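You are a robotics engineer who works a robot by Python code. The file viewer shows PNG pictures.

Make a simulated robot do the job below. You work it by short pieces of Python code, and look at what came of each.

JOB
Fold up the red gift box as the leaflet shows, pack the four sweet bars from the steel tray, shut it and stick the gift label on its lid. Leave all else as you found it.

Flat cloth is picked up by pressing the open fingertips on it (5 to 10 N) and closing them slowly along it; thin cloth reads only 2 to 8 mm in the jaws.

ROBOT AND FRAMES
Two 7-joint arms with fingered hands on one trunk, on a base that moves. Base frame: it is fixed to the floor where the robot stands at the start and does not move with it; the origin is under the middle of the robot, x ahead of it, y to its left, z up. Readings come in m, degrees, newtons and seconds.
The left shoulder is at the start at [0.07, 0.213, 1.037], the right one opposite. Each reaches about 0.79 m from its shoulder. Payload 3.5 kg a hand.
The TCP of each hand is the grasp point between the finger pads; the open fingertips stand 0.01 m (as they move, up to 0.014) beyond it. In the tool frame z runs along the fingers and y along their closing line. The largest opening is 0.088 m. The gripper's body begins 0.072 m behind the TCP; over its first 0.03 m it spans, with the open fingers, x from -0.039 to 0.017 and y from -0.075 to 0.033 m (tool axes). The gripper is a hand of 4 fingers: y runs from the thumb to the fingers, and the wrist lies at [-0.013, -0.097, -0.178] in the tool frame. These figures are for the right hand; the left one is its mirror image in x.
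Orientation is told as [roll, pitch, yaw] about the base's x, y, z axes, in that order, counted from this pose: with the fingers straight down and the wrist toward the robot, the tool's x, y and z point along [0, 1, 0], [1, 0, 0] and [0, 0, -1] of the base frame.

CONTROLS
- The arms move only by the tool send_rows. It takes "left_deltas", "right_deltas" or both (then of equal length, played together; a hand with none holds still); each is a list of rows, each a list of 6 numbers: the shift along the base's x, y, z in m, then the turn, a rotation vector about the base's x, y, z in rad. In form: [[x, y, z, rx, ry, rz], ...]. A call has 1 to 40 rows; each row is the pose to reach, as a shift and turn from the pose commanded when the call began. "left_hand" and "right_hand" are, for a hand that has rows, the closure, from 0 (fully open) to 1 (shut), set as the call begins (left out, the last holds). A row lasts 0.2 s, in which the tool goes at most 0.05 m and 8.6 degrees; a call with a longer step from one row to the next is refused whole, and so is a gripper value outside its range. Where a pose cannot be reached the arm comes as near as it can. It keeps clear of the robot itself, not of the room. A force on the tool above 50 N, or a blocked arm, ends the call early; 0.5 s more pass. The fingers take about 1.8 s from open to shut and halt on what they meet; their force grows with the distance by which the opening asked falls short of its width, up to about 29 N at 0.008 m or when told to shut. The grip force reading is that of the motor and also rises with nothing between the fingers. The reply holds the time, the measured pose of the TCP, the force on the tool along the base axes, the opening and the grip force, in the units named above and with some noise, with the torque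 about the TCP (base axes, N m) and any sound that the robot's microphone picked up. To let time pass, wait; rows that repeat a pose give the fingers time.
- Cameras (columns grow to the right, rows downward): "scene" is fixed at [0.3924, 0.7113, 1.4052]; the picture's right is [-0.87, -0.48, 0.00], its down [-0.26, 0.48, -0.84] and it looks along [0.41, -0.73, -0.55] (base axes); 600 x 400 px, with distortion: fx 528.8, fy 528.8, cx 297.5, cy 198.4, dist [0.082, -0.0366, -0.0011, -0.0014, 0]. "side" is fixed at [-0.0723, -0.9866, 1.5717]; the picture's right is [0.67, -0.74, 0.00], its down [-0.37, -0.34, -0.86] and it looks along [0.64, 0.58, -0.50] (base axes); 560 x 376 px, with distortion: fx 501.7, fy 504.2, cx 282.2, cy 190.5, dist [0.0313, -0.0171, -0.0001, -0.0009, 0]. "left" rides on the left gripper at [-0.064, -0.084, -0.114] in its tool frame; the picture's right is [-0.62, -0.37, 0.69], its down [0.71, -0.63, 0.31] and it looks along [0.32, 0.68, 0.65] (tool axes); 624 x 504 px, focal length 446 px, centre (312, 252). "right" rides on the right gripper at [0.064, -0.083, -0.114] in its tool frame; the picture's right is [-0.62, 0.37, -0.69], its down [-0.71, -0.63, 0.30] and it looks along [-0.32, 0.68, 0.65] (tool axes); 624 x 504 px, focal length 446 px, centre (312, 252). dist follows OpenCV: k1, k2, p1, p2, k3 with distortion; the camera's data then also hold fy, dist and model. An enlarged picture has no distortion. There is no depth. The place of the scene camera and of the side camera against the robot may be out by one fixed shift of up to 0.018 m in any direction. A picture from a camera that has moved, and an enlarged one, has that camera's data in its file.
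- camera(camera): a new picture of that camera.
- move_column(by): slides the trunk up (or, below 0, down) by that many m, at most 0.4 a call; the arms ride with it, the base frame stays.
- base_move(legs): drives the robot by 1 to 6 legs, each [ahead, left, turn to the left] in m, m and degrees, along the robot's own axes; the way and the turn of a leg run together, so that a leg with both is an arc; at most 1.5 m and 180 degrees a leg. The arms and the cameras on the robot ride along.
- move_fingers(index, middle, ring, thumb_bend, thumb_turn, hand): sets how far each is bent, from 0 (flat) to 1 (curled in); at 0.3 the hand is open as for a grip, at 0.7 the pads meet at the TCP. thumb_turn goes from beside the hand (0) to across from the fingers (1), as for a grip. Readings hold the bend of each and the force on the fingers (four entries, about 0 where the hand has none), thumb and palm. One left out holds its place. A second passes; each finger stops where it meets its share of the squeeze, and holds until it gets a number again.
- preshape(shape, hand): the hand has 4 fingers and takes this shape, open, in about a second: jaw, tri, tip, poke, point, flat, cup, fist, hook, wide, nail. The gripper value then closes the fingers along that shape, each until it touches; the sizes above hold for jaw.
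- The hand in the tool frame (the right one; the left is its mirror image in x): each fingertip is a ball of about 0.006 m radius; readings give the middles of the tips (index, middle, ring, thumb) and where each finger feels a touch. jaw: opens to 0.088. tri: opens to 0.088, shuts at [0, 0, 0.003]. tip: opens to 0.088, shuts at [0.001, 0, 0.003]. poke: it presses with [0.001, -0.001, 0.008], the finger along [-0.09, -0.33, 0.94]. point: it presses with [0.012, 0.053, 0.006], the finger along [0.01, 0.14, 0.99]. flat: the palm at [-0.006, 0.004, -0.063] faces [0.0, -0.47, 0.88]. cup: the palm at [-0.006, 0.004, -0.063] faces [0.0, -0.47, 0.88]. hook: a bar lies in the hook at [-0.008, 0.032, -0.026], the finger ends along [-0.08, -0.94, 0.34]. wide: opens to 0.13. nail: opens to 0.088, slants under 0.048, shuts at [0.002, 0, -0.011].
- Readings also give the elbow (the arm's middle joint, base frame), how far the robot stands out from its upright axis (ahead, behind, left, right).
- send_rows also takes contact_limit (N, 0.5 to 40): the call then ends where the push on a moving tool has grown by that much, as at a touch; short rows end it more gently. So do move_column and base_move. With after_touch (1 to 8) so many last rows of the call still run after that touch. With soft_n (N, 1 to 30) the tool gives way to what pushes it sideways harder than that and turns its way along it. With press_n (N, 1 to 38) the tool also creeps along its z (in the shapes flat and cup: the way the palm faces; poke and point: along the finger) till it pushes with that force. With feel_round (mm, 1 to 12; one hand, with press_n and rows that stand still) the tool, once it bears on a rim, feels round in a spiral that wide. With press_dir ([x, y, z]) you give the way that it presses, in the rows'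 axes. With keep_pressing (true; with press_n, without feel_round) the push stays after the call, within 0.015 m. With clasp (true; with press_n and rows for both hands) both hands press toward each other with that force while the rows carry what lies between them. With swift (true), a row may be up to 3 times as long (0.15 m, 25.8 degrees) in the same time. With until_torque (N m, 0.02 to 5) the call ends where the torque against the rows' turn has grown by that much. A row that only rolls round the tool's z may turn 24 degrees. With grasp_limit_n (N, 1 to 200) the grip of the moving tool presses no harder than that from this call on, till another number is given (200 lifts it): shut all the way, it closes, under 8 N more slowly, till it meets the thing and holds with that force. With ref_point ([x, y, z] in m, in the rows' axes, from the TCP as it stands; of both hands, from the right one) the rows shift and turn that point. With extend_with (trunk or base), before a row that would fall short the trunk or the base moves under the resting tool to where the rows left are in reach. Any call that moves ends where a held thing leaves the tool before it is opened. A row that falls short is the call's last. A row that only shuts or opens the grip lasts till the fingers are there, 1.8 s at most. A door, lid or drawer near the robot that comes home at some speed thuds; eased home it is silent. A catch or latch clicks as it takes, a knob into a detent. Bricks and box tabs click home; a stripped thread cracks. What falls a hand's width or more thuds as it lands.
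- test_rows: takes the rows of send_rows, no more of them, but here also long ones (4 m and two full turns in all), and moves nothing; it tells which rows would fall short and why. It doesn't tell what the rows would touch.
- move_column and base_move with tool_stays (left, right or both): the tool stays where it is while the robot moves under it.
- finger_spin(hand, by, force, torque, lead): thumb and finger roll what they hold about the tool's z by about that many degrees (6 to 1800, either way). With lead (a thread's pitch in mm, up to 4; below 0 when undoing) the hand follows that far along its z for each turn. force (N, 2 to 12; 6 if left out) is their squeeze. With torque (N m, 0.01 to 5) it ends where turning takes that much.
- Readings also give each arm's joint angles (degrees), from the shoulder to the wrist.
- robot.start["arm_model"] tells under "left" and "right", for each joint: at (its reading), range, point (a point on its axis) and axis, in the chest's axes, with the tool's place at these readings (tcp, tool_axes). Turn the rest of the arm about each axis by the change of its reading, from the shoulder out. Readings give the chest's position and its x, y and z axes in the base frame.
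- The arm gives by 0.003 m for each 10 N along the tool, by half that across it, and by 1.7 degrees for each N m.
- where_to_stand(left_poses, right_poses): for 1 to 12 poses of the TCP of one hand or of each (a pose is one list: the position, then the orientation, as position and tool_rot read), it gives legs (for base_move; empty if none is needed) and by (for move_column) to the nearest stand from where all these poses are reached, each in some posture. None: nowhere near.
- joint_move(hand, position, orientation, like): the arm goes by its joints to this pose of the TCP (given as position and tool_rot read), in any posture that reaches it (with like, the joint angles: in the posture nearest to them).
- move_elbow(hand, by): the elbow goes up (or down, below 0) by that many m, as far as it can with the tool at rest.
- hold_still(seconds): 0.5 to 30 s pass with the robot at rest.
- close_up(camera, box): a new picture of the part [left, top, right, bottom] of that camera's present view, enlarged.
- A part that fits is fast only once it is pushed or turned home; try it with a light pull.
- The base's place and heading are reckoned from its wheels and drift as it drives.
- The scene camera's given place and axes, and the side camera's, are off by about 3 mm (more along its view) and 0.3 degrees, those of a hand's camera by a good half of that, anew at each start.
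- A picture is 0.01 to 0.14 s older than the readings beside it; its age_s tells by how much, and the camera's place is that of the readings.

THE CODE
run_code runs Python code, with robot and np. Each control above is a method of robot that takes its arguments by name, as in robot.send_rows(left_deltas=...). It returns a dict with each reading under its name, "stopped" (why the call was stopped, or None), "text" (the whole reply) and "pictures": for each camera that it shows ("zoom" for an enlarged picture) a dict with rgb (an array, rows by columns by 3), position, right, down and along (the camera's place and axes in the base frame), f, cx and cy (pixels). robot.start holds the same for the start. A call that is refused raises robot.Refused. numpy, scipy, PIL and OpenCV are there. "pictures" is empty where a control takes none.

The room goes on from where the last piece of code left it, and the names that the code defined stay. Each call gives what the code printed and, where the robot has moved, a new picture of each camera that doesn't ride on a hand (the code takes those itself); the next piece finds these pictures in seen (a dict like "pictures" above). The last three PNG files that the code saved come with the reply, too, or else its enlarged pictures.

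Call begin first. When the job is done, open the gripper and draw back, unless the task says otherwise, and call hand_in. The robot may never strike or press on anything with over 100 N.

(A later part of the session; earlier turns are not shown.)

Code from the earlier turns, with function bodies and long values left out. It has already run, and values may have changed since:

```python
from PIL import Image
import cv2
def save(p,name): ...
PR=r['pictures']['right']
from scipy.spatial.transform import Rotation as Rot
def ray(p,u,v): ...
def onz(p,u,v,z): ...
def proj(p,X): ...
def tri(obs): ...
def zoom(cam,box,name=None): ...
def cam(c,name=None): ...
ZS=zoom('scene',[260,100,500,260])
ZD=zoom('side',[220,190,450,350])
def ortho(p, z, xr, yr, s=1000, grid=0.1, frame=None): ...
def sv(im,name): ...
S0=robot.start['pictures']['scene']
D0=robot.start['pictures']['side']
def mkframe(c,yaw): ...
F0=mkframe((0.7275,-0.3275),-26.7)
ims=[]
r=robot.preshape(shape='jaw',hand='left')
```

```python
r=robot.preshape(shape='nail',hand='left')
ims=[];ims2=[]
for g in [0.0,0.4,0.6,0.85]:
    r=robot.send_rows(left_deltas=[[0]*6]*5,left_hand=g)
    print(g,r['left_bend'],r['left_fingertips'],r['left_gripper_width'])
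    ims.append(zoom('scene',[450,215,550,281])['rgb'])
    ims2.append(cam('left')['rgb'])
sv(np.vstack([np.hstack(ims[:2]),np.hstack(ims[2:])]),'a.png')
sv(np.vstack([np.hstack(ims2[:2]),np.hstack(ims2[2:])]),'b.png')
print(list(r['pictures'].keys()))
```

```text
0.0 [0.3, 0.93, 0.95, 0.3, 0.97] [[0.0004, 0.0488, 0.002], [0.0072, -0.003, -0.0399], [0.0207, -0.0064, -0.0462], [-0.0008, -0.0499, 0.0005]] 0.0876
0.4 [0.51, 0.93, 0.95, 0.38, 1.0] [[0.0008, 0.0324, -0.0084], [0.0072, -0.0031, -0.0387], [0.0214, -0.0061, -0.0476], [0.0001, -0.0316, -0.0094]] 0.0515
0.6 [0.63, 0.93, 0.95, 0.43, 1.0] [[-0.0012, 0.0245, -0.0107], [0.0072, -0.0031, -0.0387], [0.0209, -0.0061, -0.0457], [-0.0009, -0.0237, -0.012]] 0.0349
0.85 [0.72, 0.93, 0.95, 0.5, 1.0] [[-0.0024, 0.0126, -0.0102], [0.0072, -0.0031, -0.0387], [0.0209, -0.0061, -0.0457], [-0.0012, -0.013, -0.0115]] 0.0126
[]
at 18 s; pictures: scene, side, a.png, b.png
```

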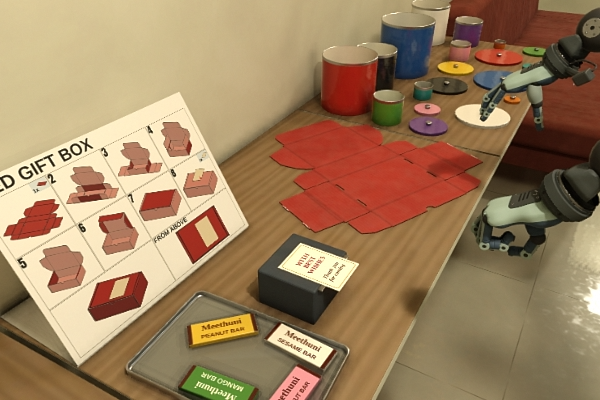

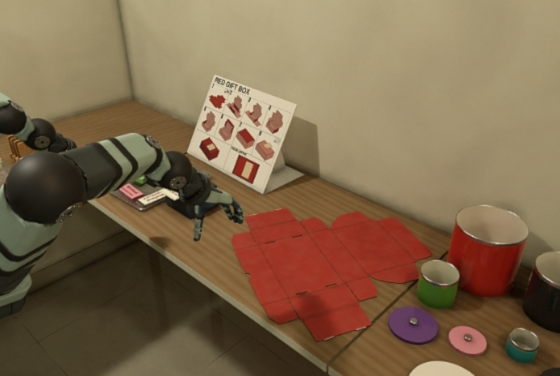

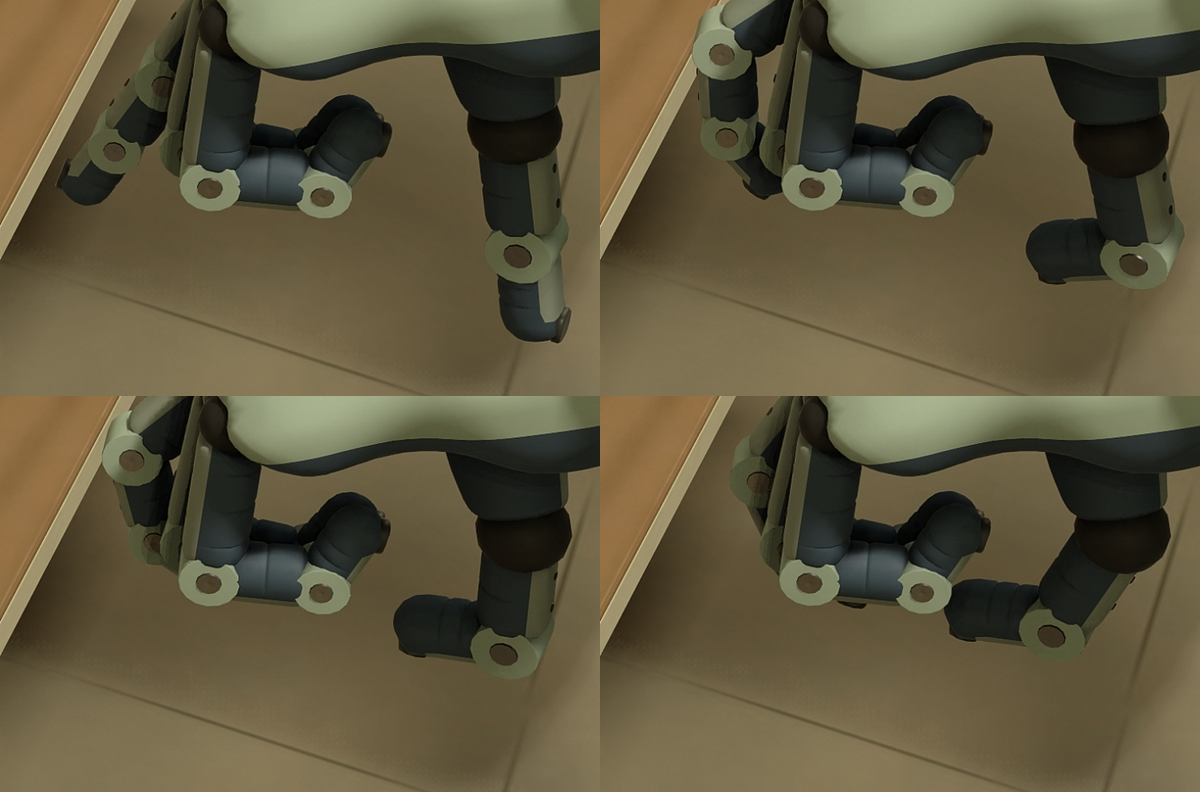

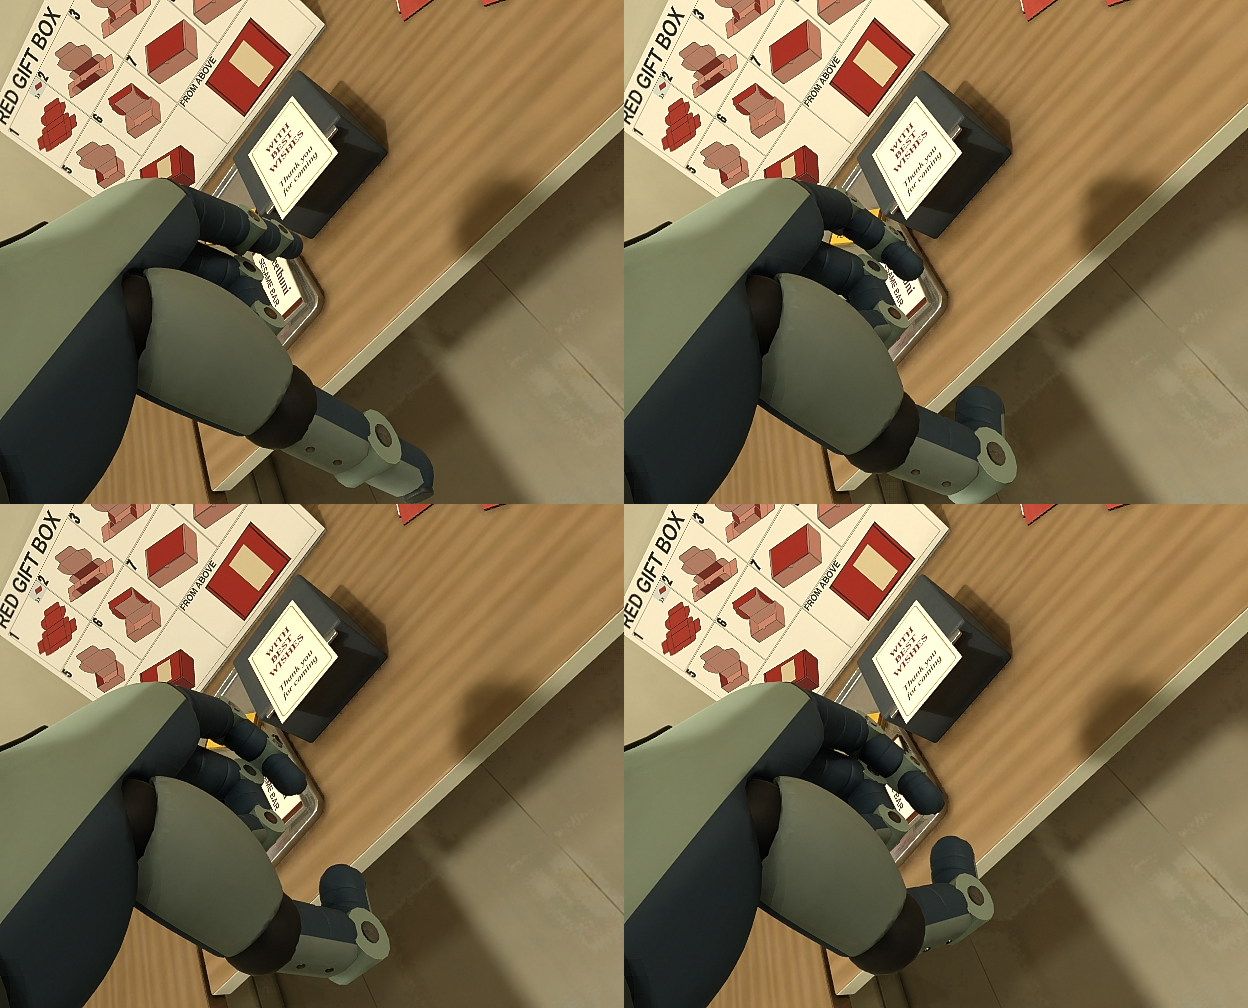

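```python
from scipy.optimize import least_squares
R0=np.array([[0,1,0],[1,0,0],[0,0,-1.]]).T
def RM(r,p,y): return Rot.from_euler('xyz',[r,p,y],degrees=True).as_matrix()@R0
def RPY(R): return Rot.from_matrix(R@R0.T).as_euler('xyz',degrees=True)
def Rax(ax,deg): 
    ax=np.array(ax,float); return Rot.from_rotvec(ax/np.linalg.norm(ax)*np.radians(deg)).as_matrix()
ST={'r':r}
def upd(r):
    if 'left_position' in r: ST['r']=r
    return r
def pos(h): return np.array(ST['r'][h+'_position'])
def ori(h): return RM(*ST['r'][h+'_tool_rot'])
def tips(h): return pos(h)+np.array(ST['r'][h+'_fingertips'])@ori(h).T
def show(h=None):
    r=ST['r']
    for k in ([h] if h else ['left','right']):
        print(k,'p',r[k+'_position'],'rot',r[k+'_tool_rot'],'F',r[k+'_ft_force'],'w',r[k+'_gripper_width'],'ff',r[k+'_finger forces'],'q',np.round(r[k+'_joint angles']).astype(int).tolist())
    if r['stopped']: print('STOPPED',r['stopped'])
    extra=[l for l in r['text'].split('\n') if not any(l.startswith(s) for s in ['left_','right_','time_s','trunk travel','robot x','stands out','chest '])]
    if extra: print(' | '.join(extra))
AM=robot.start['arm_model']
def fk(h,q,all_=False):
    m=AM[h]; R=np.eye(3); t=np.zeros(3); pts=[]
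    for i in range(7):
        a=np.array(m['axis'][i]); p=np.array(m['point'][i])
        pts.append(R@p+t)
        Ri=Rax(a,q[i]-m['at'][i]); t=R@(p-Ri@p)+t; R=R@Ri
    P=R@np.array(m['tcp'])+t; Q=R@np.array(m['tool_axes']).T
    return (P,Q,np.array(pts)) if all_ else (P,Q)
def ik(h,P,Q,q0,chest,w=0.002):
    lo,hi=np.array(AM[h]['range']).T
    P=np.array(P)-np.array(chest); mid=(lo+hi)/2
    def f(q):
        p,R=fk(h,q)
        return np.r_[(p-P)*10,Rot.from_matrix(R@Q.T).as_rotvec()*2,w*(q-q0)/57.3,0.05*((q-mid)/((hi-lo)/2))**8]
    s=least_squares(f,np.clip(q0,lo+1,hi-1),bounds=(lo,hi),max_nfev=60)
    p,R=fk(h,s.x)
    return s.x,np.linalg.norm(p-P),np.degrees(np.linalg.norm(Rot.from_matrix(R@Q.T).as_rotvec()))
print(fk('left',AM['left']['at']))
for cz in [1.04,1.16,1.27]:
  for name,P,o in [('hold',(0.6,-0.33,0.76),(0,0,0)),('hold45',(0.6,-0.33,0.76),(0,0,45)),('front',(0.40,-0.33,0.73),(0,0,0)),('side',(0.72,-0.5,0.76),(0,0,90)),('vert',(0.6,-0.33,0.76),(0,35,30)),('horiz',(0.48,-0.5,0.75),(0,-30,0))]:
    out=[]
    for q0 in ([165,38,17,116,39,-12,-27],[30,30,0,90,0,0,0],[80,60,-40,90,0,0,0]):
        q,e,a=ik('right',P,RM(*o),np.array(q0,float),(0.1,-0.3,cz))
        out.append(str(np.round(q).astype(int).tolist())+(' ok' if e<0.003 and a<1.5 else ' NO'))
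    print(cz,name,*out)
```

```text
(array([ 0.4229,  0.0863, -0.084 ]), array([[ 0.    ,  1.    ,  0.0034],
       [ 1.    ,  0.    , -0.0009],
       [-0.0009,  0.0034, -1.    ]]))
1.04 hold [113, 5, 51, 106, 54, 23, 8] ok [113, 5, 52, 106, 54, 23, 8] ok [113, 5, 51, 106, 54, 23, 8] ok
1.04 hold45 [117, 16, 37, 106, 13, 9, -50] ok [117, 16, 37, 106, 13, 9, -50] ok [120, 13, 32, 106, 8, 9, -47] ok
1.04 front [112, -23, 55, 139, 80, 31, 74] ok [112, -23, 55, 139, 80, 31, 74] ok [112, -23, 55, 139, 80, 31, 74] ok
1.04 side [93, 18, 32, 33, -8, -70, -96] ok [92, 18, 29, 31, -18, -71, -88] ok [92, 18, 29, 31, -18, -71, -88] ok
1.04 vert [107, -3, 51, 67, 57, -29, -47] ok [107, -3, 51, 67, 57, -29, -47] ok [107, -3, 51, 67, 57, -29, -46] ok
1.04 horiz [107, 16, 12, 144, 21, 103, 1] NO [107, 14, 10, 144, 18, 103, 1] NO [107, 14, 10, 144, 18, 103, 1] NO
1.16 hold [89, 7, 55, 92, 50, 39, -8] ok [88, 8, 56, 92, 51, 40, -9] ok [89, 7, 54, 92, 50, 39, -7] ok
1.16 hold45 [98, 13, 34, 93, 5, 15, -59] ok [98, 12, 33, 93, 4, 15, -58] ok [99, 10, 31, 93, 2, 15, -56] ok
1.16 front [85, -22, 38, 118, 82, 49, 65] ok [45, 28, 73, 123, 0, 93, -76] ok [46, 28, 71, 123, -4, 93, -77] ok
1.16 side [73, 12, 40, 12, 0, -69, -110] NO [73, 12, 40, 12, 0, -69, -110] NO [73, 12, 40, 12, 0, -69, -110] NO
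1.16 vert [86, -6, 55, 50, 58, -18, -58] ok [86, -6, 55, 50, 58, -18, -58] ok [86, -6, 55, 50, 58, -18, -58] ok
1.16 horiz [85, 3, 3, 122, 7, 104, 3] ok [85, 3, 3, 122, 6, 104, 3] ok [85, 2, 3, 122, 6, 104, 3] ok
1.27 hold [69, 7, 57, 73, 32, 44, -31] ok [69, 7, 56, 72, 32, 43, -30] ok [70, 6, 54, 72, 32, 42, -27] ok
1.27 hold45 [77, 10, 37, 72, -1, 13, -69] ok [77, 10, 36, 72, -1, 13, -68] ok [78, 8, 33, 72, -3, 13, -65] ok
1.27 front [55, 9, 54, 98, 42, 76, -13] ok [54, 10, 54, 98, 39, 77, -17] ok [54, 12, 55, 98, 34, 77, -22] ok
1.27 side [62, 11, 44, 11, 0, -55, -117] NO [62, 11, 44, 11, 0, -55, -117] NO [62, 11, 44, 11, 0, -55, -117] NO
1.27 vert [70, -19, 13, 26, 24, -39, -33] ok [70, -19, 13, 26, 24, -39, -33] ok [70, -19, 13, 26, 24, -39, -33] ok
1.27 horiz [66, 1, 4, 96, 13, 97, 9] ok [66, 1, 4, 96, 11, 97, 8] ok [66, 1, 3, 96, 11, 97, 7] ok
at 18 s; pictures: none, as the robot has not moved
```

```python
from scipy.spatial.transform import Slerp
def interp(P0,Q0,wps,v=0.03,wdeg=6):
    # wps: list of (P,Q); returns list of poses with steps <= v m and wdeg degrees
    out=[]
    for P,Q in wps:
        P=np.array(P,float); Q=Q0 if Q is None else Q
        rv=Rot.from_matrix(Q@Q0.T).as_rotvec()
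        n=max(1,int(np.ceil(max(np.linalg.norm(P-P0)/v,np.degrees(np.linalg.norm(rv))/wdeg)-1e-9)))
        for i in range(1,n+1):
            out.append((P0+(P-P0)*i/n,Rot.from_rotvec(rv*i/n).as_matrix()@Q0))
        P0,Q0=P,Q
    return out
def torows(P0,Q0,poses): return [np.r_[P-P0,Rot.from_matrix(Q@Q0.T).as_rotvec()].tolist() for P,Q in poses]
def path(h,wps,v=0.03,wdeg=6,hold=1,quiet=False,test=False,**kw):
    P0,Q0=pos(h),ori(h)
    poses=interp(P0,Q0,wps,v,wdeg); poses+= [poses[-1]]*hold
    if test:
        rr=robot.test_rows(**{h+'_deltas':torows(P0,Q0,poses[::max(1,len(poses)//30)][:39]+[poses[-1]])}); print(rr['text']); return rr
    while poses:
        ch,poses=poses[:40],poses[40:]
        r=upd(robot.send_rows(**{h+'_deltas':torows(P0,Q0,ch)},**kw))
        if r['stopped']: break
        P0,Q0=ch[-1]
    if not quiet: show(h)
    return r
def go(h,P,o=None,**kw):
    Q=None if o is None else (o if np.ndim(o)==2 else RM(*o))
    return path(h,[(P,Q)],**kw)
def rel(h,d,**kw): return go(h,pos(h)+np.array(d),None,**kw)
def shape(h,s): return upd(robot.preshape(shape=s,hand=h))
def still(t=0.5): return upd(robot.hold_still(seconds=t))
shape('left','jaw'); upd(robot.send_rows(left_deltas=[[0]*6]*3,left_hand=0))
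upd(robot.move_column(by=0.1))
r=upd(robot.base_move(legs=[[0.0,-0.30,0],[0.12,0,0]]))
show(); print(r['robot x, y, heading'],r['chest position'],r['stands out'])
cam('left','a.png');cam('right','b.png')
```

```text
left p [0.5433, -0.2146, 1.0517] rot [0.1, 0.1, 0.0] F [-0.1, -0.7, 0.0] w 0.0876 ff [0.0, 0.0, 0.0, 0.1, 0.1, 0.1] q [168, 6, 37, 131, 31, -7, 18]
right p [0.6054, -0.591, 1.0815] rot [0.1, 0.1, -0.1] F [0.6, 0.2, -0.3] w 0.0872 ff [0.1, 0.0, 0.0, 0.0, 0.0, 0.0] q [170, 38, 17, 117, 39, -12, -28]
[0.1176, -0.2999, 0.2] [0.1206, -0.2999, 1.1361] [0.552, 0.265, 0.299, 0.467]
at 25 s; pictures: scene, side, a.png, b.png
```

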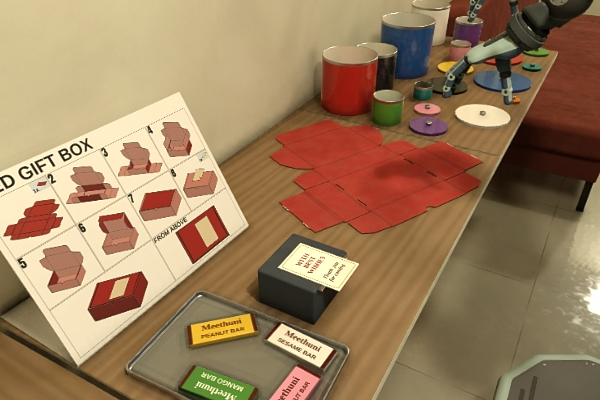

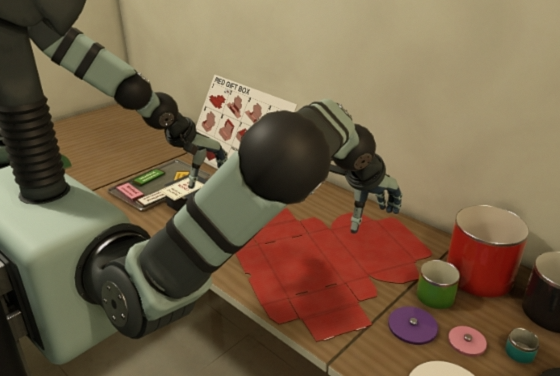

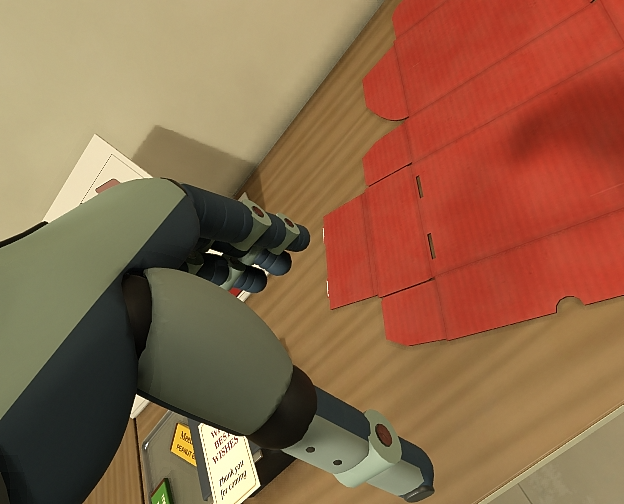

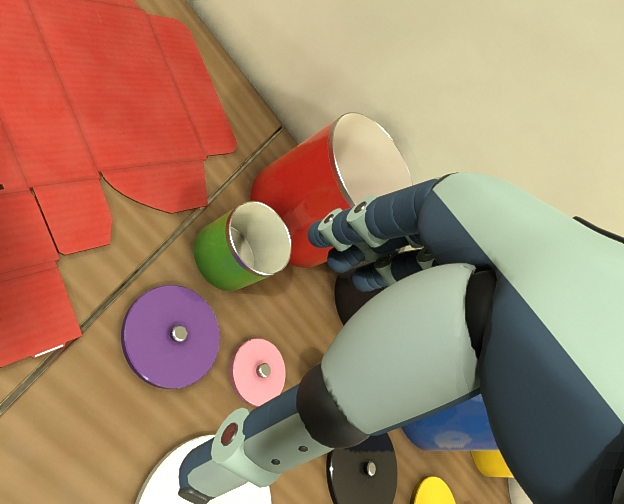

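```python
shape('left','poke'); shape('right','poke')
go('left',(0.58,-0.13,0.80),(0,0,0),v=0.04)
print(ST['r']['left_fingertips'],ST['r']['left_bend'])
def touch(h,d,lim=2.0,step=0.002,**kw):
    d=np.array(d,float); n=min(40,int(np.ceil(np.linalg.norm(d)/step)))
    r=upd(robot.send_rows(**{h+'_deltas':[np.r_[d*(i+1)/n,0,0,0].tolist() for i in range(n)]},contact_limit=lim,**kw))
    return r
touch('left',(0,0,-0.045),2); show('left'); print(tips('left')[0]); still(); show('left'); print(tips('left')[0])
rel('left',(0,0,0.02),quiet=True)
go('left',(0.70,-0.25,0.785),quiet=True)
touch('left',(0,0,-0.03),2); show('left'); print(tips('left')[0]); still(); show('left'); print(tips('left')[0])
cam('left','a.png')
rel('left',(0,0,0.03),quiet=True)
```

```text
left p [0.5794, -0.1292, 0.7997] rot [0.1, 0.1, 0.0] F [0.8, 0.5, -0.5] w 0.0 ff [0.1, 0.0, 0.1, 0.1, 0.0, 0.1] q [120, 13, 19, 122, 22, 38, -1]
left joints allow a turn about the tool's z of: [200.0, -230.0]
[[-0.0028, 0.0002, 0.0018], [0.0075, -0.0033, -0.0399], [0.0204, -0.0058, -0.0459], [-0.0045, -0.0034, -0.0346]] [0.71, 0.93, 0.95, 1.0, 1.0]
left p [0.5817, -0.1292, 0.7695] rot [0.1, 0.1, 0.0] F [-0.1, 0.6, 0.8] w 0.0 ff [0.0, 0.0, 0.0, 0.1, 0.0, 0.1] q [114, 12, 18, 118, 20, 40, -3]
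STOPPED stopped in row 18 (left hand): the force on the tool changed by as much as was asked; the commanded pose now lies on the row's line, as far along as the tool got
left joints allow a turn about the tool's z of: [210.0, -230.0] | stopped in row 18 (left hand): the force on the tool changed by as much as was asked; the commanded pose now lies on the row's line, as far along as the tool got
[ 0.5805 -0.1305  0.767 ]
left p [0.5816, -0.1292, 0.7696] rot [0.1, 0.1, 0.0] F [0.9, 0.4, -0.5] w 0.0 ff [0.0, 0.1, 0.0, 0.0, 0.0, 0.0] q [114, 12, 18, 118, 20, 40, -3]
[ 0.5804 -0.1305  0.7671]
left p [0.7011, -0.2495, 0.7729] rot [0.1, 0.1, 0.0] F [0.9, -0.8, 1.8] w 0.0 ff [1.8, 0.1, 0.0, 0.0, 0.1, 0.1] q [105, -6, 28, 82, 29, 15, 2]
STOPPED stopped in row 9 (left hand): the force on the tool changed by as much as was asked; the commanded pose now lies on the row's line, as far along as the tool got
left joints allow a turn about the tool's z of: [100.0, -50.0] | stopped in row 9 (left hand): the force on the tool changed by as much as was asked; the commanded pose now lies on the row's line, as far along as the tool got
[ 0.7007 -0.2509  0.7695]
left p [0.701, -0.2493, 0.7729] rot [0.1, 0.1, 0.0] F [1.7, -1.1, 2.8] w 0.0 ff [2.0, 0.0, 0.1, 0.0, 0.0, 0.0] q [105, -6, 28, 82, 29, 15, 2]
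[ 0.7006 -0.2507  0.7695]
at 42 s; pictures: scene, side, a.png
```

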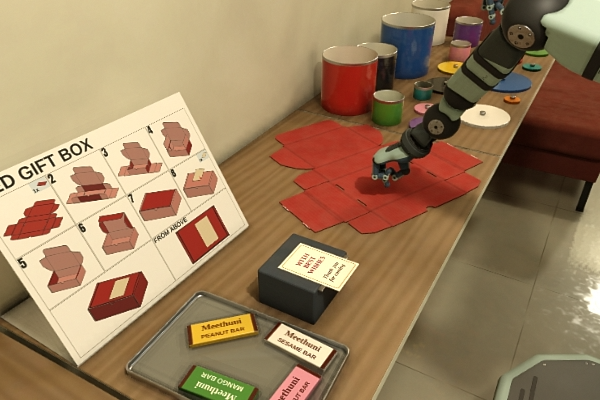

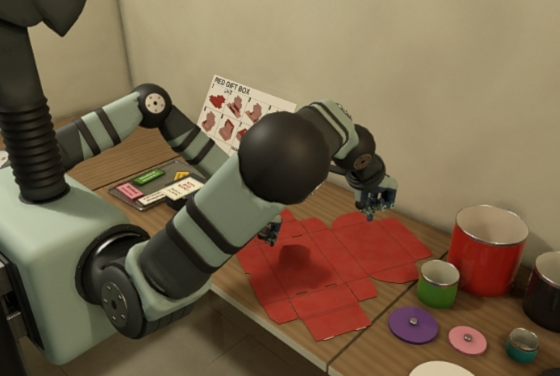

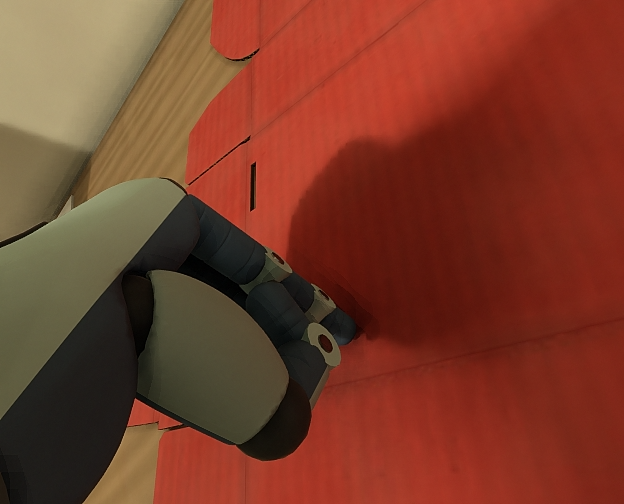

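```python
ZT=0.760; ZB=0.7625
go('left',(0.62,-0.12,0.95),(0,15,0),v=0.04,quiet=True)
go('right',(0.60,-0.47,0.95),(0,15,0),v=0.04,quiet=True)
still(); show()
PL=cam('left');PR=cam('right')
sv(ortho(PL,ZB,(-0.17,0.38),(-0.29,0.29),1800,0.05,F0),'a.png')
sv(ortho(PR,ZB,(-0.17,0.38),(-0.29,0.29),1800,0.05,F0),'b.png')
```

```text
left p [0.6188, -0.1209, 0.9484] rot [0.1, 14.8, -0.2] F [0.1, 0.6, -0.2] w 0.0 ff [0.0, 0.0, 0.0, 0.1, 0.0, 0.0] q [142, 18, 24, 110, 30, -11, -9]
right p [0.5986, -0.47, 0.9498] rot [-0.1, 14.8, -0.3] F [0.2, -0.6, 0.3] w 0.0001 ff [0.0, 0.1, 0.0, 0.0, 0.1, 0.0] q [143, 20, 29, 115, 35, -8, -7]
at 46 s; pictures: scene, side, a.png, b.png
```

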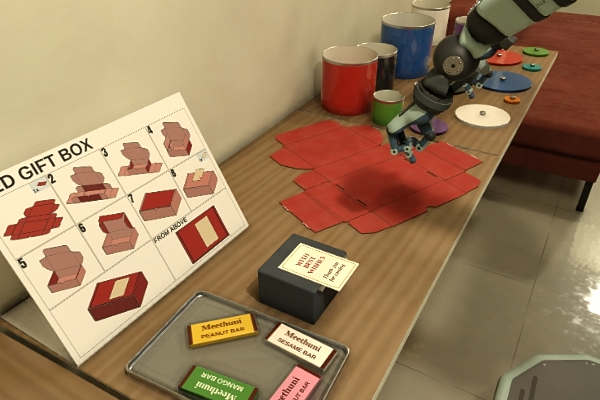

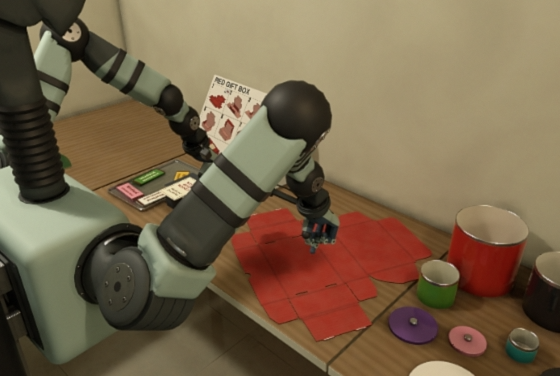

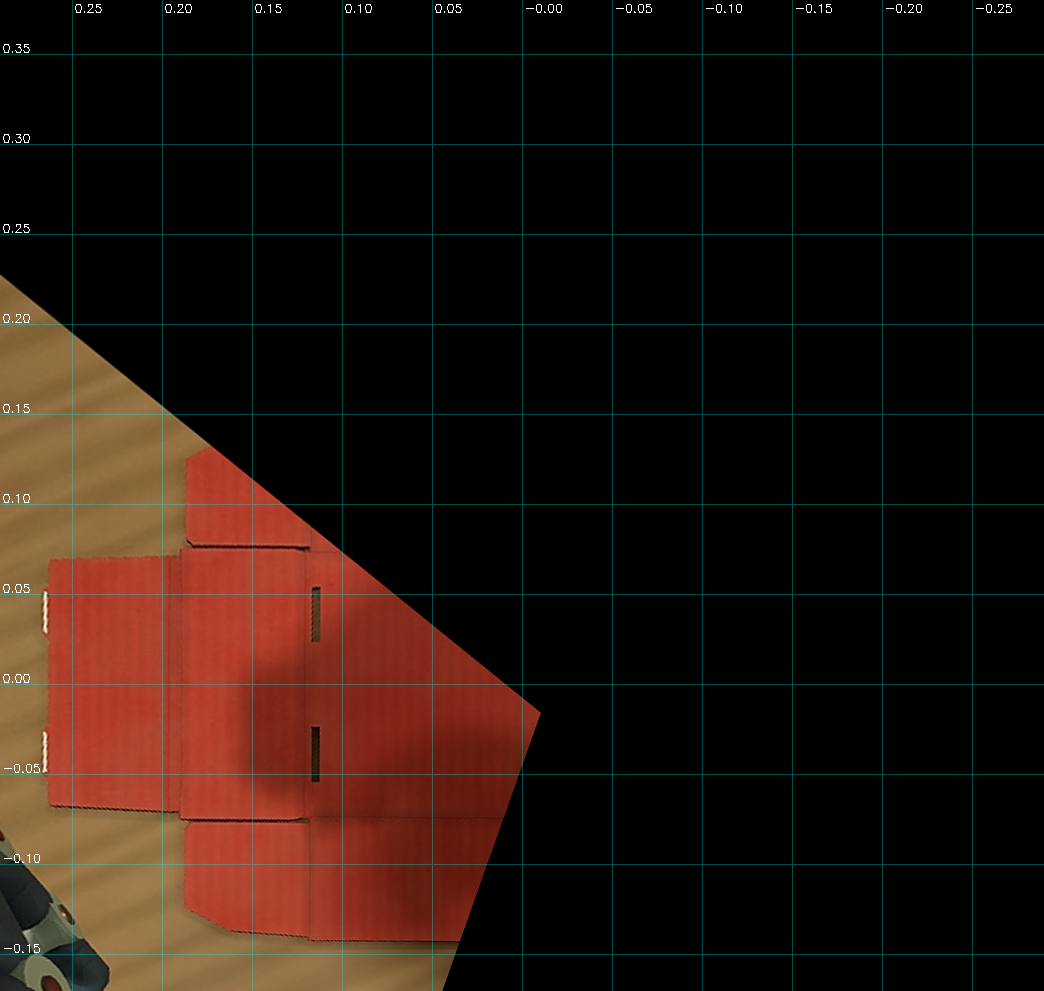

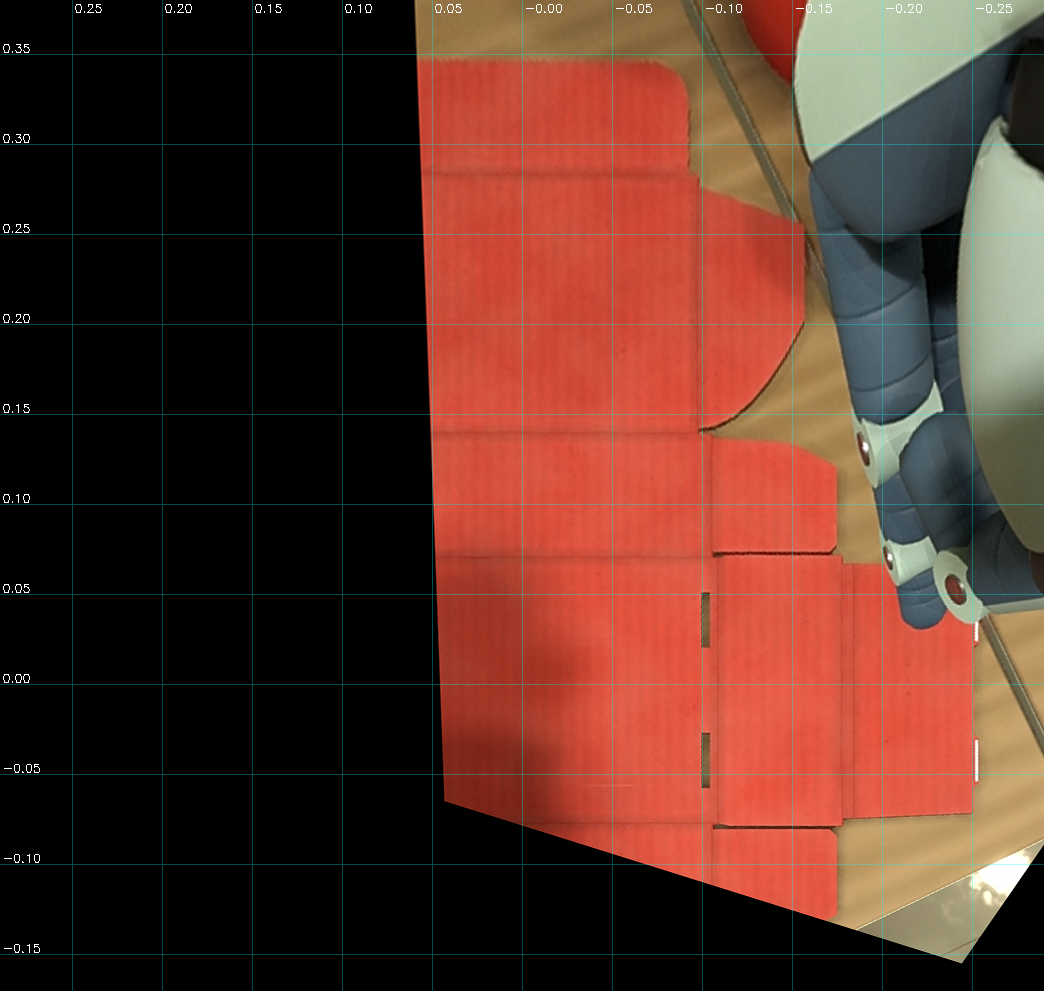

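```python
A_=0.0738;B_=0.1145;H_=0.069;E_=0.1118;LD=0.144;LW=0.1035
def T(R=np.eye(3),t=(0,0,0)):
    M=np.eye(4);M[:3,:3]=R;M[:3,3]=t;return M
def hinge(p,ax,deg):
    R=Rax(ax,deg);p=np.array(p,float);return T(R,p-R@p)
def boxmodel(b):
    g=lambda k:b.get(k,0.)
    M0=T(Rax((0,0,1),b['yaw']),(b['x'],b['y'],b.get('z',ZB-0.001)))
    out={}
    def add(n,M,pts): 
        P=np.c_[np.array(pts,float),np.zeros(len(pts)),np.ones(len(pts))]; out[n]=((M@P.T).T[:,:3],M)
    add('floor',M0,[(-A_,-B_),(-A_,B_),(A_,B_),(A_,-B_)])
    Mf=M0@hinge((-A_,0,0),(0,1,0),g('f')); add('f',Mf,[(-A_,-E_),(-A_,E_),(-A_-H_+.001,E_),(-A_-H_+.001,0.011),(-A_-H_+.011,0),(-A_-H_+.001,-0.011),(-A_-H_+.001,-E_)])
    Mb=M0@hinge((A_,0,0),(0,-1,0),g('b')); add('b',Mb,[(A_,-E_),(A_,E_),(A_+H_,E_),(A_+H_,-E_)])
    u1=A_+H_;u2=u1+LD
    Ml=Mb@hinge((u1,0,0),(0,-1,0),g('lid')); add('lid',Ml,[(u1,-LW),(u1,LW),(u2,LW),(u2,-LW)])
    Mt=Ml@hinge((u2,0,0),(0,-1,0),g('t')); add('t',Mt,[(u2,-.099),(u2,.099),(u2+.048,.099),(u2+.059,.094),(u2+.0635,.083),(u2+.0635,-.083),(u2+.059,-.094),(u2+.048,-.099)])
    for s,n in((1,'L'),(-1,'R')):
        for sg,Mw,k in((-1,Mf,'ef'),(1,Mb,'eb')):
            M=Mw@hinge((0,s*E_,0),(s,0,0),g(k+n))
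            add(k+n,M,[(sg*(A_+.003),s*E_),(sg*(A_+.003),s*(E_+.0695)),(sg*(A_+.051),s*(E_+.0695)),(sg*(A_+.063),s*(E_+.044)),(sg*(A_+.066),s*E_)])
        Mo=M0@hinge((0,s*B_,0),(s,0,0),g('o'+n)); v1=B_+.0695; v2=v1+.0065; v3=v2+.0665
        add('o'+n,Mo,[(-.075,s*B_),(.075,s*B_),(.075,s*v1),(-.075,s*v1)])
        Ms=Mo@hinge((0,s*v1,0),(s,0,0),g('i'+n)/2); add('s'+n,Ms,[(-.071,s*v1),(.071,s*v1),(.071,s*v2),(-.071,s*v2)])
        Mi=Ms@hinge((0,s*v2,0),(s,0,0),g('i'+n)/2); add('i'+n,Mi,[(-.071,s*v2),(.071,s*v2),(.068,s*v3),(-.068,s*v3)])
        Md=Ml@hinge((0,s*LW,0),(s,0,0),g('d'+n))
        add('d'+n,Md,[(u1+.002,s*LW),(u1+.008,s*(LW+.018)),(u1+.03,s*(LW+.04)),(u1+.062,s*(LW+.0595)),(u1+.117,s*(LW+.0595)),(u1+.137,s*LW)])
        for k,uc in enumerate((-.039,.039)): add('slot%d%s'%(k,n),M0,[(uc-.015,s*.106),(uc+.015,s*.106),(uc+.015,s*.1105),(uc-.015,s*.1105)])
    return out
def overlay(p,b,sc=1,only=None,extra=None):
    im=np.ascontiguousarray(p['rgb']).copy()
    if sc!=1: im=cv2.resize(im,None,fx=sc,fy=sc,interpolation=cv2.INTER_CUBIC)
    for n,(P,M) in boxmodel(b).items():
        if only and n not in only: continue
        if ((P-p['position'])@p['along']).min()<0.02: continue
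        uv=(proj(p,P)+0.5)*sc-0.5
        cv2.polylines(im,[np.round(uv*16).astype(np.int32)],True,(0,255,255),1,cv2.LINE_AA,4)
    if extra is not None:
        for q in (proj(p,extra)+0.5)*sc-0.5: cv2.circle(im,(int(q[0]),int(q[1])),3,(255,255,0),-1)
    return im
c0=F0([-0.002,0.006,0])[0]
BX=dict(x=c0[0],y=c0[1],yaw=-26.7); print(BX)
sv(np.hstack([overlay(PL,BX),overlay(PR,BX)]),'a.png')
go('left',(0.50,-0.02,0.93),(0,0,0),v=0.04,quiet=True)
shape('right','jaw'); upd(robot.send_rows(right_deltas=[[0]*6]*3,right_hand=0))
go('right',(c0[0],c0[1],0.785),(0,0,5),v=0.04)
touch('right',(0,0,-0.025),2.5); show('right'); print(tips('right'))
PR=cam('right');PL=cam('left')
sv(np.hstack([overlay(PL,BX),overlay(PR,BX)]),'b.png')
```

```text
{'x': np.float64(0.7284091712150398), 'y': np.float64(-0.3212411336728012), 'yaw': -26.7}
right p [0.727, -0.321, 0.7873] rot [0.2, 0.5, 5.5] F [-0.5, -1.4, 0.3] w 0.0855 ff [0.0, 0.0, 0.0, 0.0, 0.0, 0.0] q [104, -7, 30, 73, 27, 8, -6]
right joints allow a turn about the tool's z of: [40.0, -80.0]
right p [0.7279, -0.3196, 0.7734] rot [0.0, 0.0, 5.4] F [0.0, -0.5, 0.5] w 0.0855 ff [0.0, 1.2, 0.0, 0.0, 0.0, 0.0] q [101, -8, 29, 71, 26, 9, -6]
STOPPED stopped in row 10 (right hand): the force on the tool changed by as much as was asked; the commanded pose now lies on the row's line, as far along as the tool got
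right joints allow a turn about the tool's z of: [40.0, -80.0] | stopped in row 10 (right hand): the force on the tool changed by as much as was asked; the commanded pose now lies on the row's line, as far along as the tool got
[[ 0.7775 -0.3094  0.7712]
 [ 0.7793 -0.3247  0.7712]
 [ 0.7795 -0.3383  0.773 ]
 [ 0.678  -0.3243  0.7713]]
at 54 s; pictures: scene, side, a.png, b.png
```

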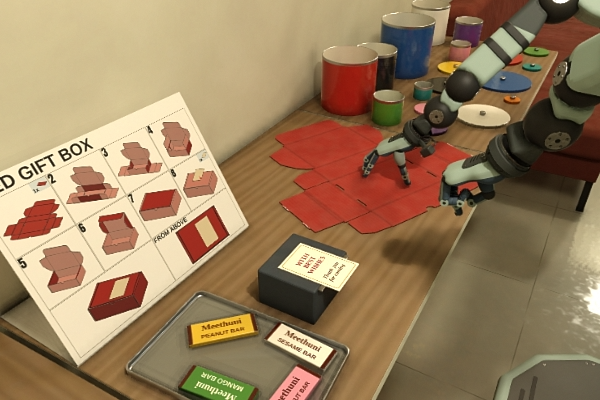

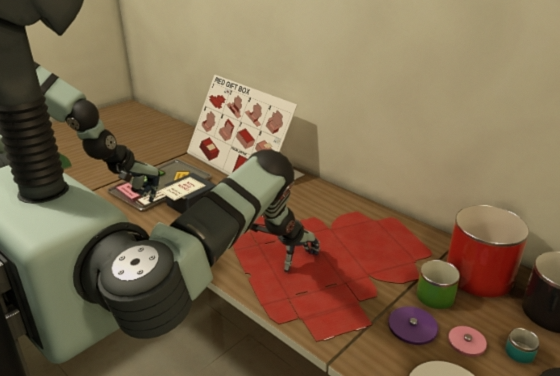

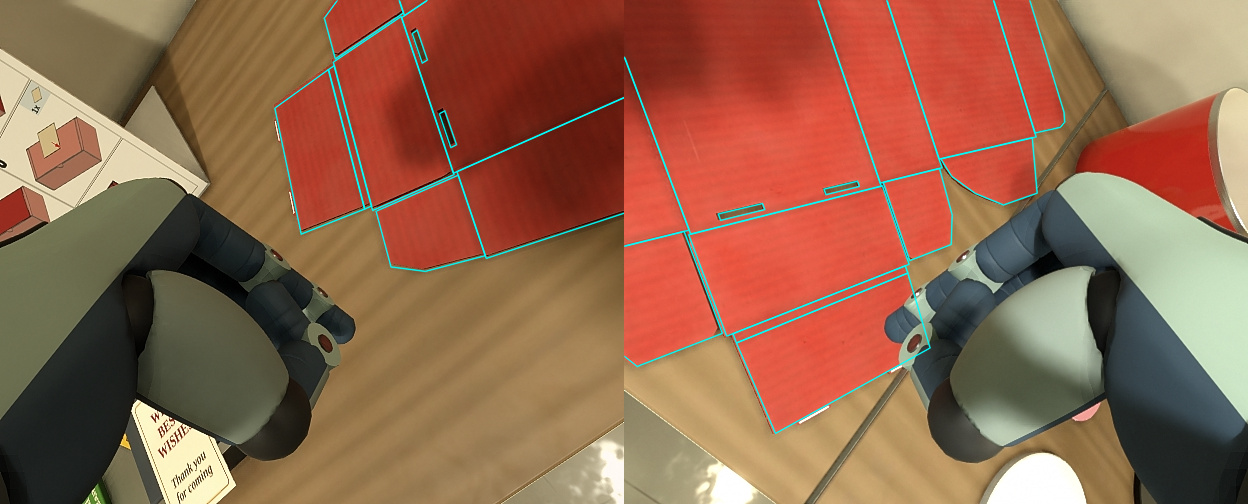

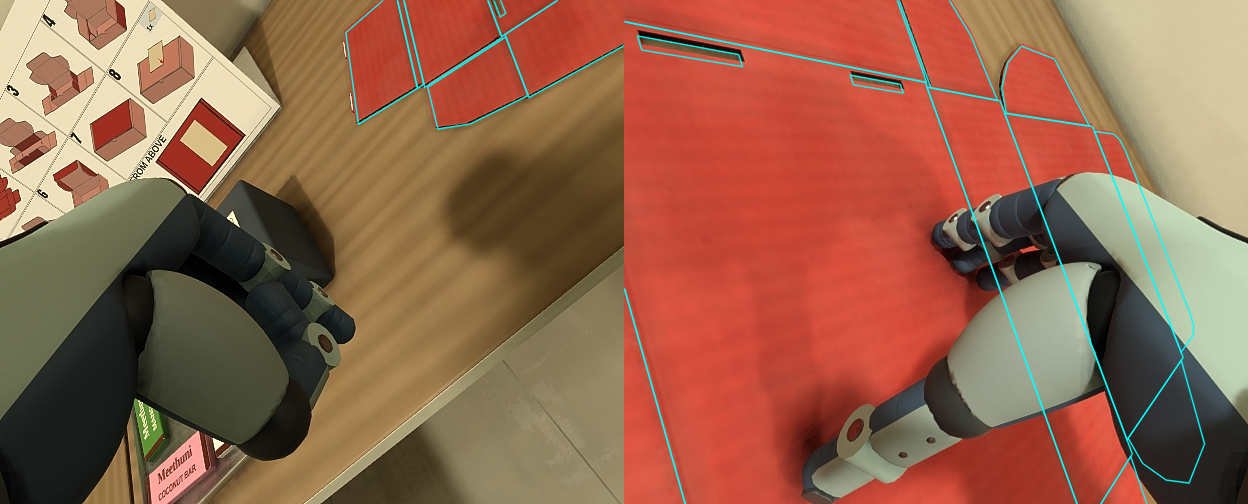

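```python
print(onz(PL,333,500,ZT),onz(PL,622,252,ZT),onz(PL,480,373,ZT))
p0=pos('right');Q0=ori('right')
tgt=np.array([0.585,-0.30,p0[2]])
r=path('right',[(p0,Q0),(p0+[0,0,0.0001],Q0),(tgt,Rax((0,0,1),26.7)@Q0)],v=0.008,wdeg=2,press_n=6)
rel('right',(0,0,0.06),quiet=True)
BX=dict(x=0.585,y=-0.3015,yaw=0)
PR=cam('right');PL=cam('left')
sv(np.hstack([overlay(PL,BX),overlay(PR,BX)]),'b.png')
```

```text
[0.5246 0.1443 0.76  ] [ 0.528  -0.1129  0.76  ] [ 0.527  -0.0045  0.76  ]
right p [0.5881, -0.3017, 0.7718] rot [0.0, -0.5, 31.6] F [3.3, -0.7, 4.8] w 0.0826 ff [0.0, 5.7, 0.1, 0.1, 0.0, 0.0] q [112, -5, 25, 106, 8, 29, -23]
right joints allow a turn about the tool's z of: [80.0, -170.0]
at 60 s; pictures: scene, side, b.png
```

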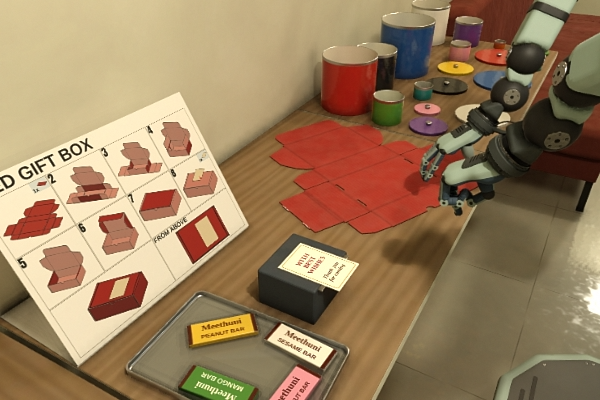

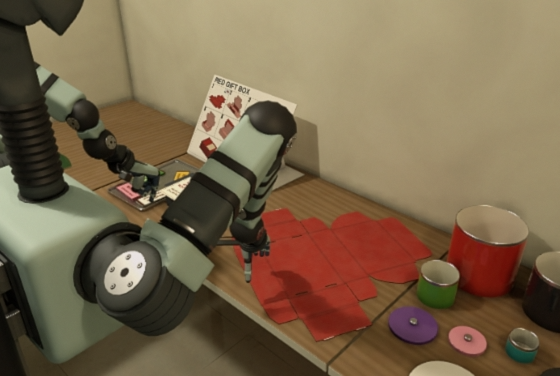

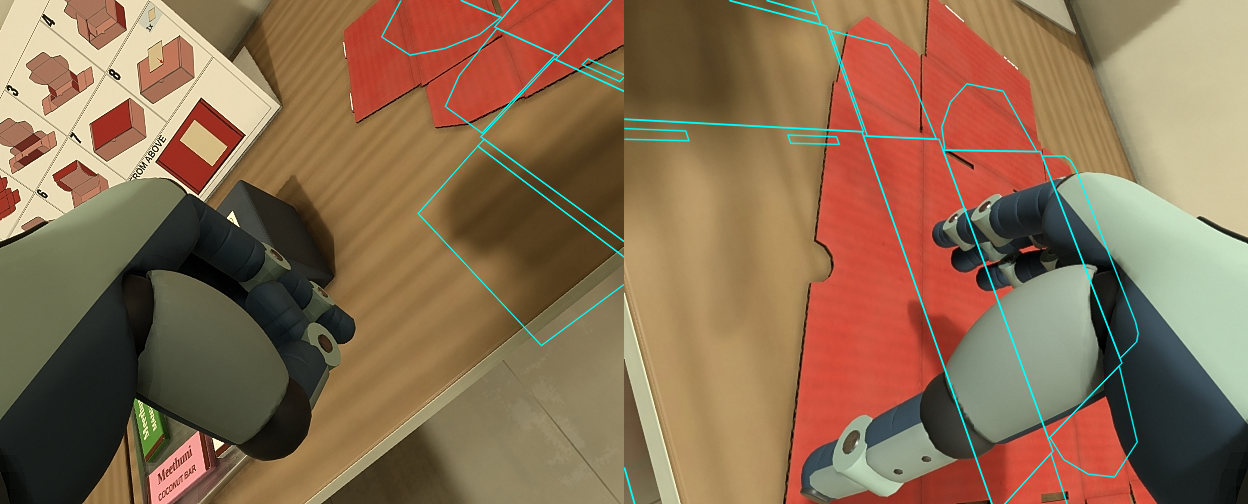

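```python
BX=dict(x=c0[0],y=c0[1],yaw=-26.7)
shape('right','flat'); still(); print(ST['r']['right_fingertips'],ST['r']['right_bend'])
def tipT(h,i): return np.array(ST['r'][h+'_fingertips'][i])
def gotip(h,i,P,o=None,**kw):
    Q=ori(h) if o is None else (o if np.ndim(o)==2 else RM(*o))
    return go(h,np.array(P)-Q@tipT(h,i),Q,**kw)
gotip('right',1,(0.73,-0.40,0.80),(0,5,0))
gotip('right',1,(0.73,-0.40,0.78),quiet=True)
touch('right',(0,0,-0.02),2.5); show('right'); print(tips('right'))
p0=pos('right');Q0=ori('right')
r=path('right',[(p0+[-0.03,0,0],Q0)],v=0.004,press_n=4,press_dir=[0,0,-1],hold=0)
print(tips('right'))
PR=cam('right');PL=cam('left')
sv(np.hstack([overlay(PL,BX),overlay(PR,BX)]),'b.png')
```

```text
[[0.0102, 0.0778, -0.0174], [-0.0092, 0.0892, -0.0158], [-0.028, 0.0821, -0.0196], [0.0349, 0.0469, -0.0387]] [0.02, 0.0, 0.0, 0.7, 0.0]
right p [0.6402, -0.3929, 0.7945] rot [-0.2, 5.0, 0.1] F [0.3, 0.0, -0.9] w 0.0 ff [0.1, 0.0, 0.0, 0.1, 0.1, 0.0] q [115, 0, 25, 101, 26, 17, 5]
right joints allow a turn about the tool's z of: [80.0, -150.0]
right p [0.6408, -0.3895, 0.7585] rot [-0.1, 4.6, 0.0] F [-0.4, -0.7, 2.1] w 0.0 ff [0.5, 1.9, 0.0, 0.0, 0.0, 0.0] q [109, -2, 24, 97, 25, 20, 5]
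STOPPED stopped in row 9 (right hand): the force on the tool changed by as much as was asked; the commanded pose now lies on the row's line, as far along as the tool got
right joints allow a turn about the tool's z of: [70.0, -130.0] | stopped in row 9 (right hand): the force on the tool changed by as much as was asked; the commanded pose now lies on the row's line, as far along as the tool got
[[ 0.7193 -0.3801  0.7681]
 [ 0.732  -0.3981  0.7679]
 [ 0.7236 -0.4163  0.7728]
 [ 0.6906 -0.3545  0.7933]]
right p [0.6105, -0.3893, 0.7541] rot [-0.2, 4.7, 0.0] F [0.4, -0.2, 2.5] w 0.0807 ff [0.0, 1.6, 0.4, 0.0, 0.2, 0.0] q [110, -2, 24, 103, 27, 25, 8]
right joints allow a turn about the tool's z of: [80.0, -260.0]
[[ 0.6925 -0.3796  0.7695]
 [ 0.7058 -0.3975  0.7678]
 [ 0.6933 -0.416   0.7683]
 [ 0.6604 -0.3543  0.7887]]
at 68 s; pictures: scene, side, b.png
```

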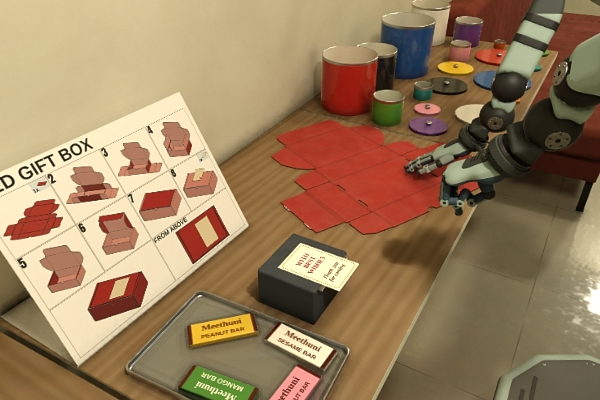

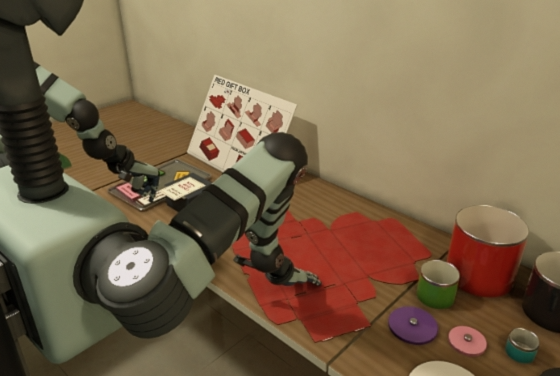

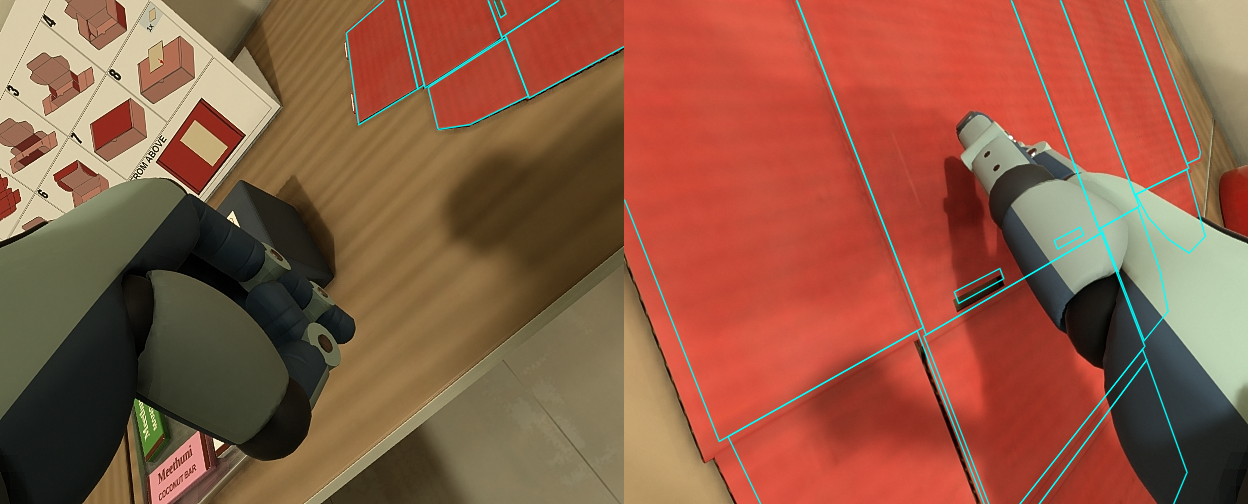

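```python
p0=pos('right');Q0=ori('right')
r=upd(robot.send_rows(right_deltas=[[0]*6]*10,press_n=8,press_dir=[0,0,-1])); show('right'); print(tips('right'))
p0=pos('right')
r=path('right',[(p0+[-0.03,0,0],Q0)],v=0.004,press_n=8,press_dir=[0,0,-1],hold=0)
print(tips('right'))
PR=cam('right');PL=cam('left')
sv(np.hstack([overlay(PL,BX),overlay(PR,BX)]),'b.png')
```

```text
right p [0.6126, -0.389, 0.7513] rot [-0.3, 3.5, 0.1] F [-0.4, 0.3, 7.5] w 0.0 ff [0.4, 7.0, 0.6, 0.0, 0.0, 0.0] q [109, -3, 24, 103, 27, 26, 8]
right joints allow a turn about the tool's z of: [80.0, -260.0]
[[ 0.6948 -0.3796  0.7673]
 [ 0.7044 -0.3982  0.7649]
 [ 0.6954 -0.4154  0.7677]
 [ 0.6617 -0.3538  0.7869]]
right p [0.5851, -0.3896, 0.7553] rot [-0.3, 3.8, 0.3] F [4.2, 0.3, 8.6] w 0.0805 ff [0.0, 9.6, 0.0, 0.0, 0.1, 0.0] q [110, -3, 25, 109, 29, 30, 12]
right joints allow a turn about the tool's z of: [90.0, -240.0]
[[ 0.6669 -0.3797  0.7706]
 [ 0.6758 -0.3985  0.7673]
 [ 0.6668 -0.4155  0.7704]
 [ 0.6343 -0.3542  0.7906]]
at 73 s; pictures: scene, side, b.png
```

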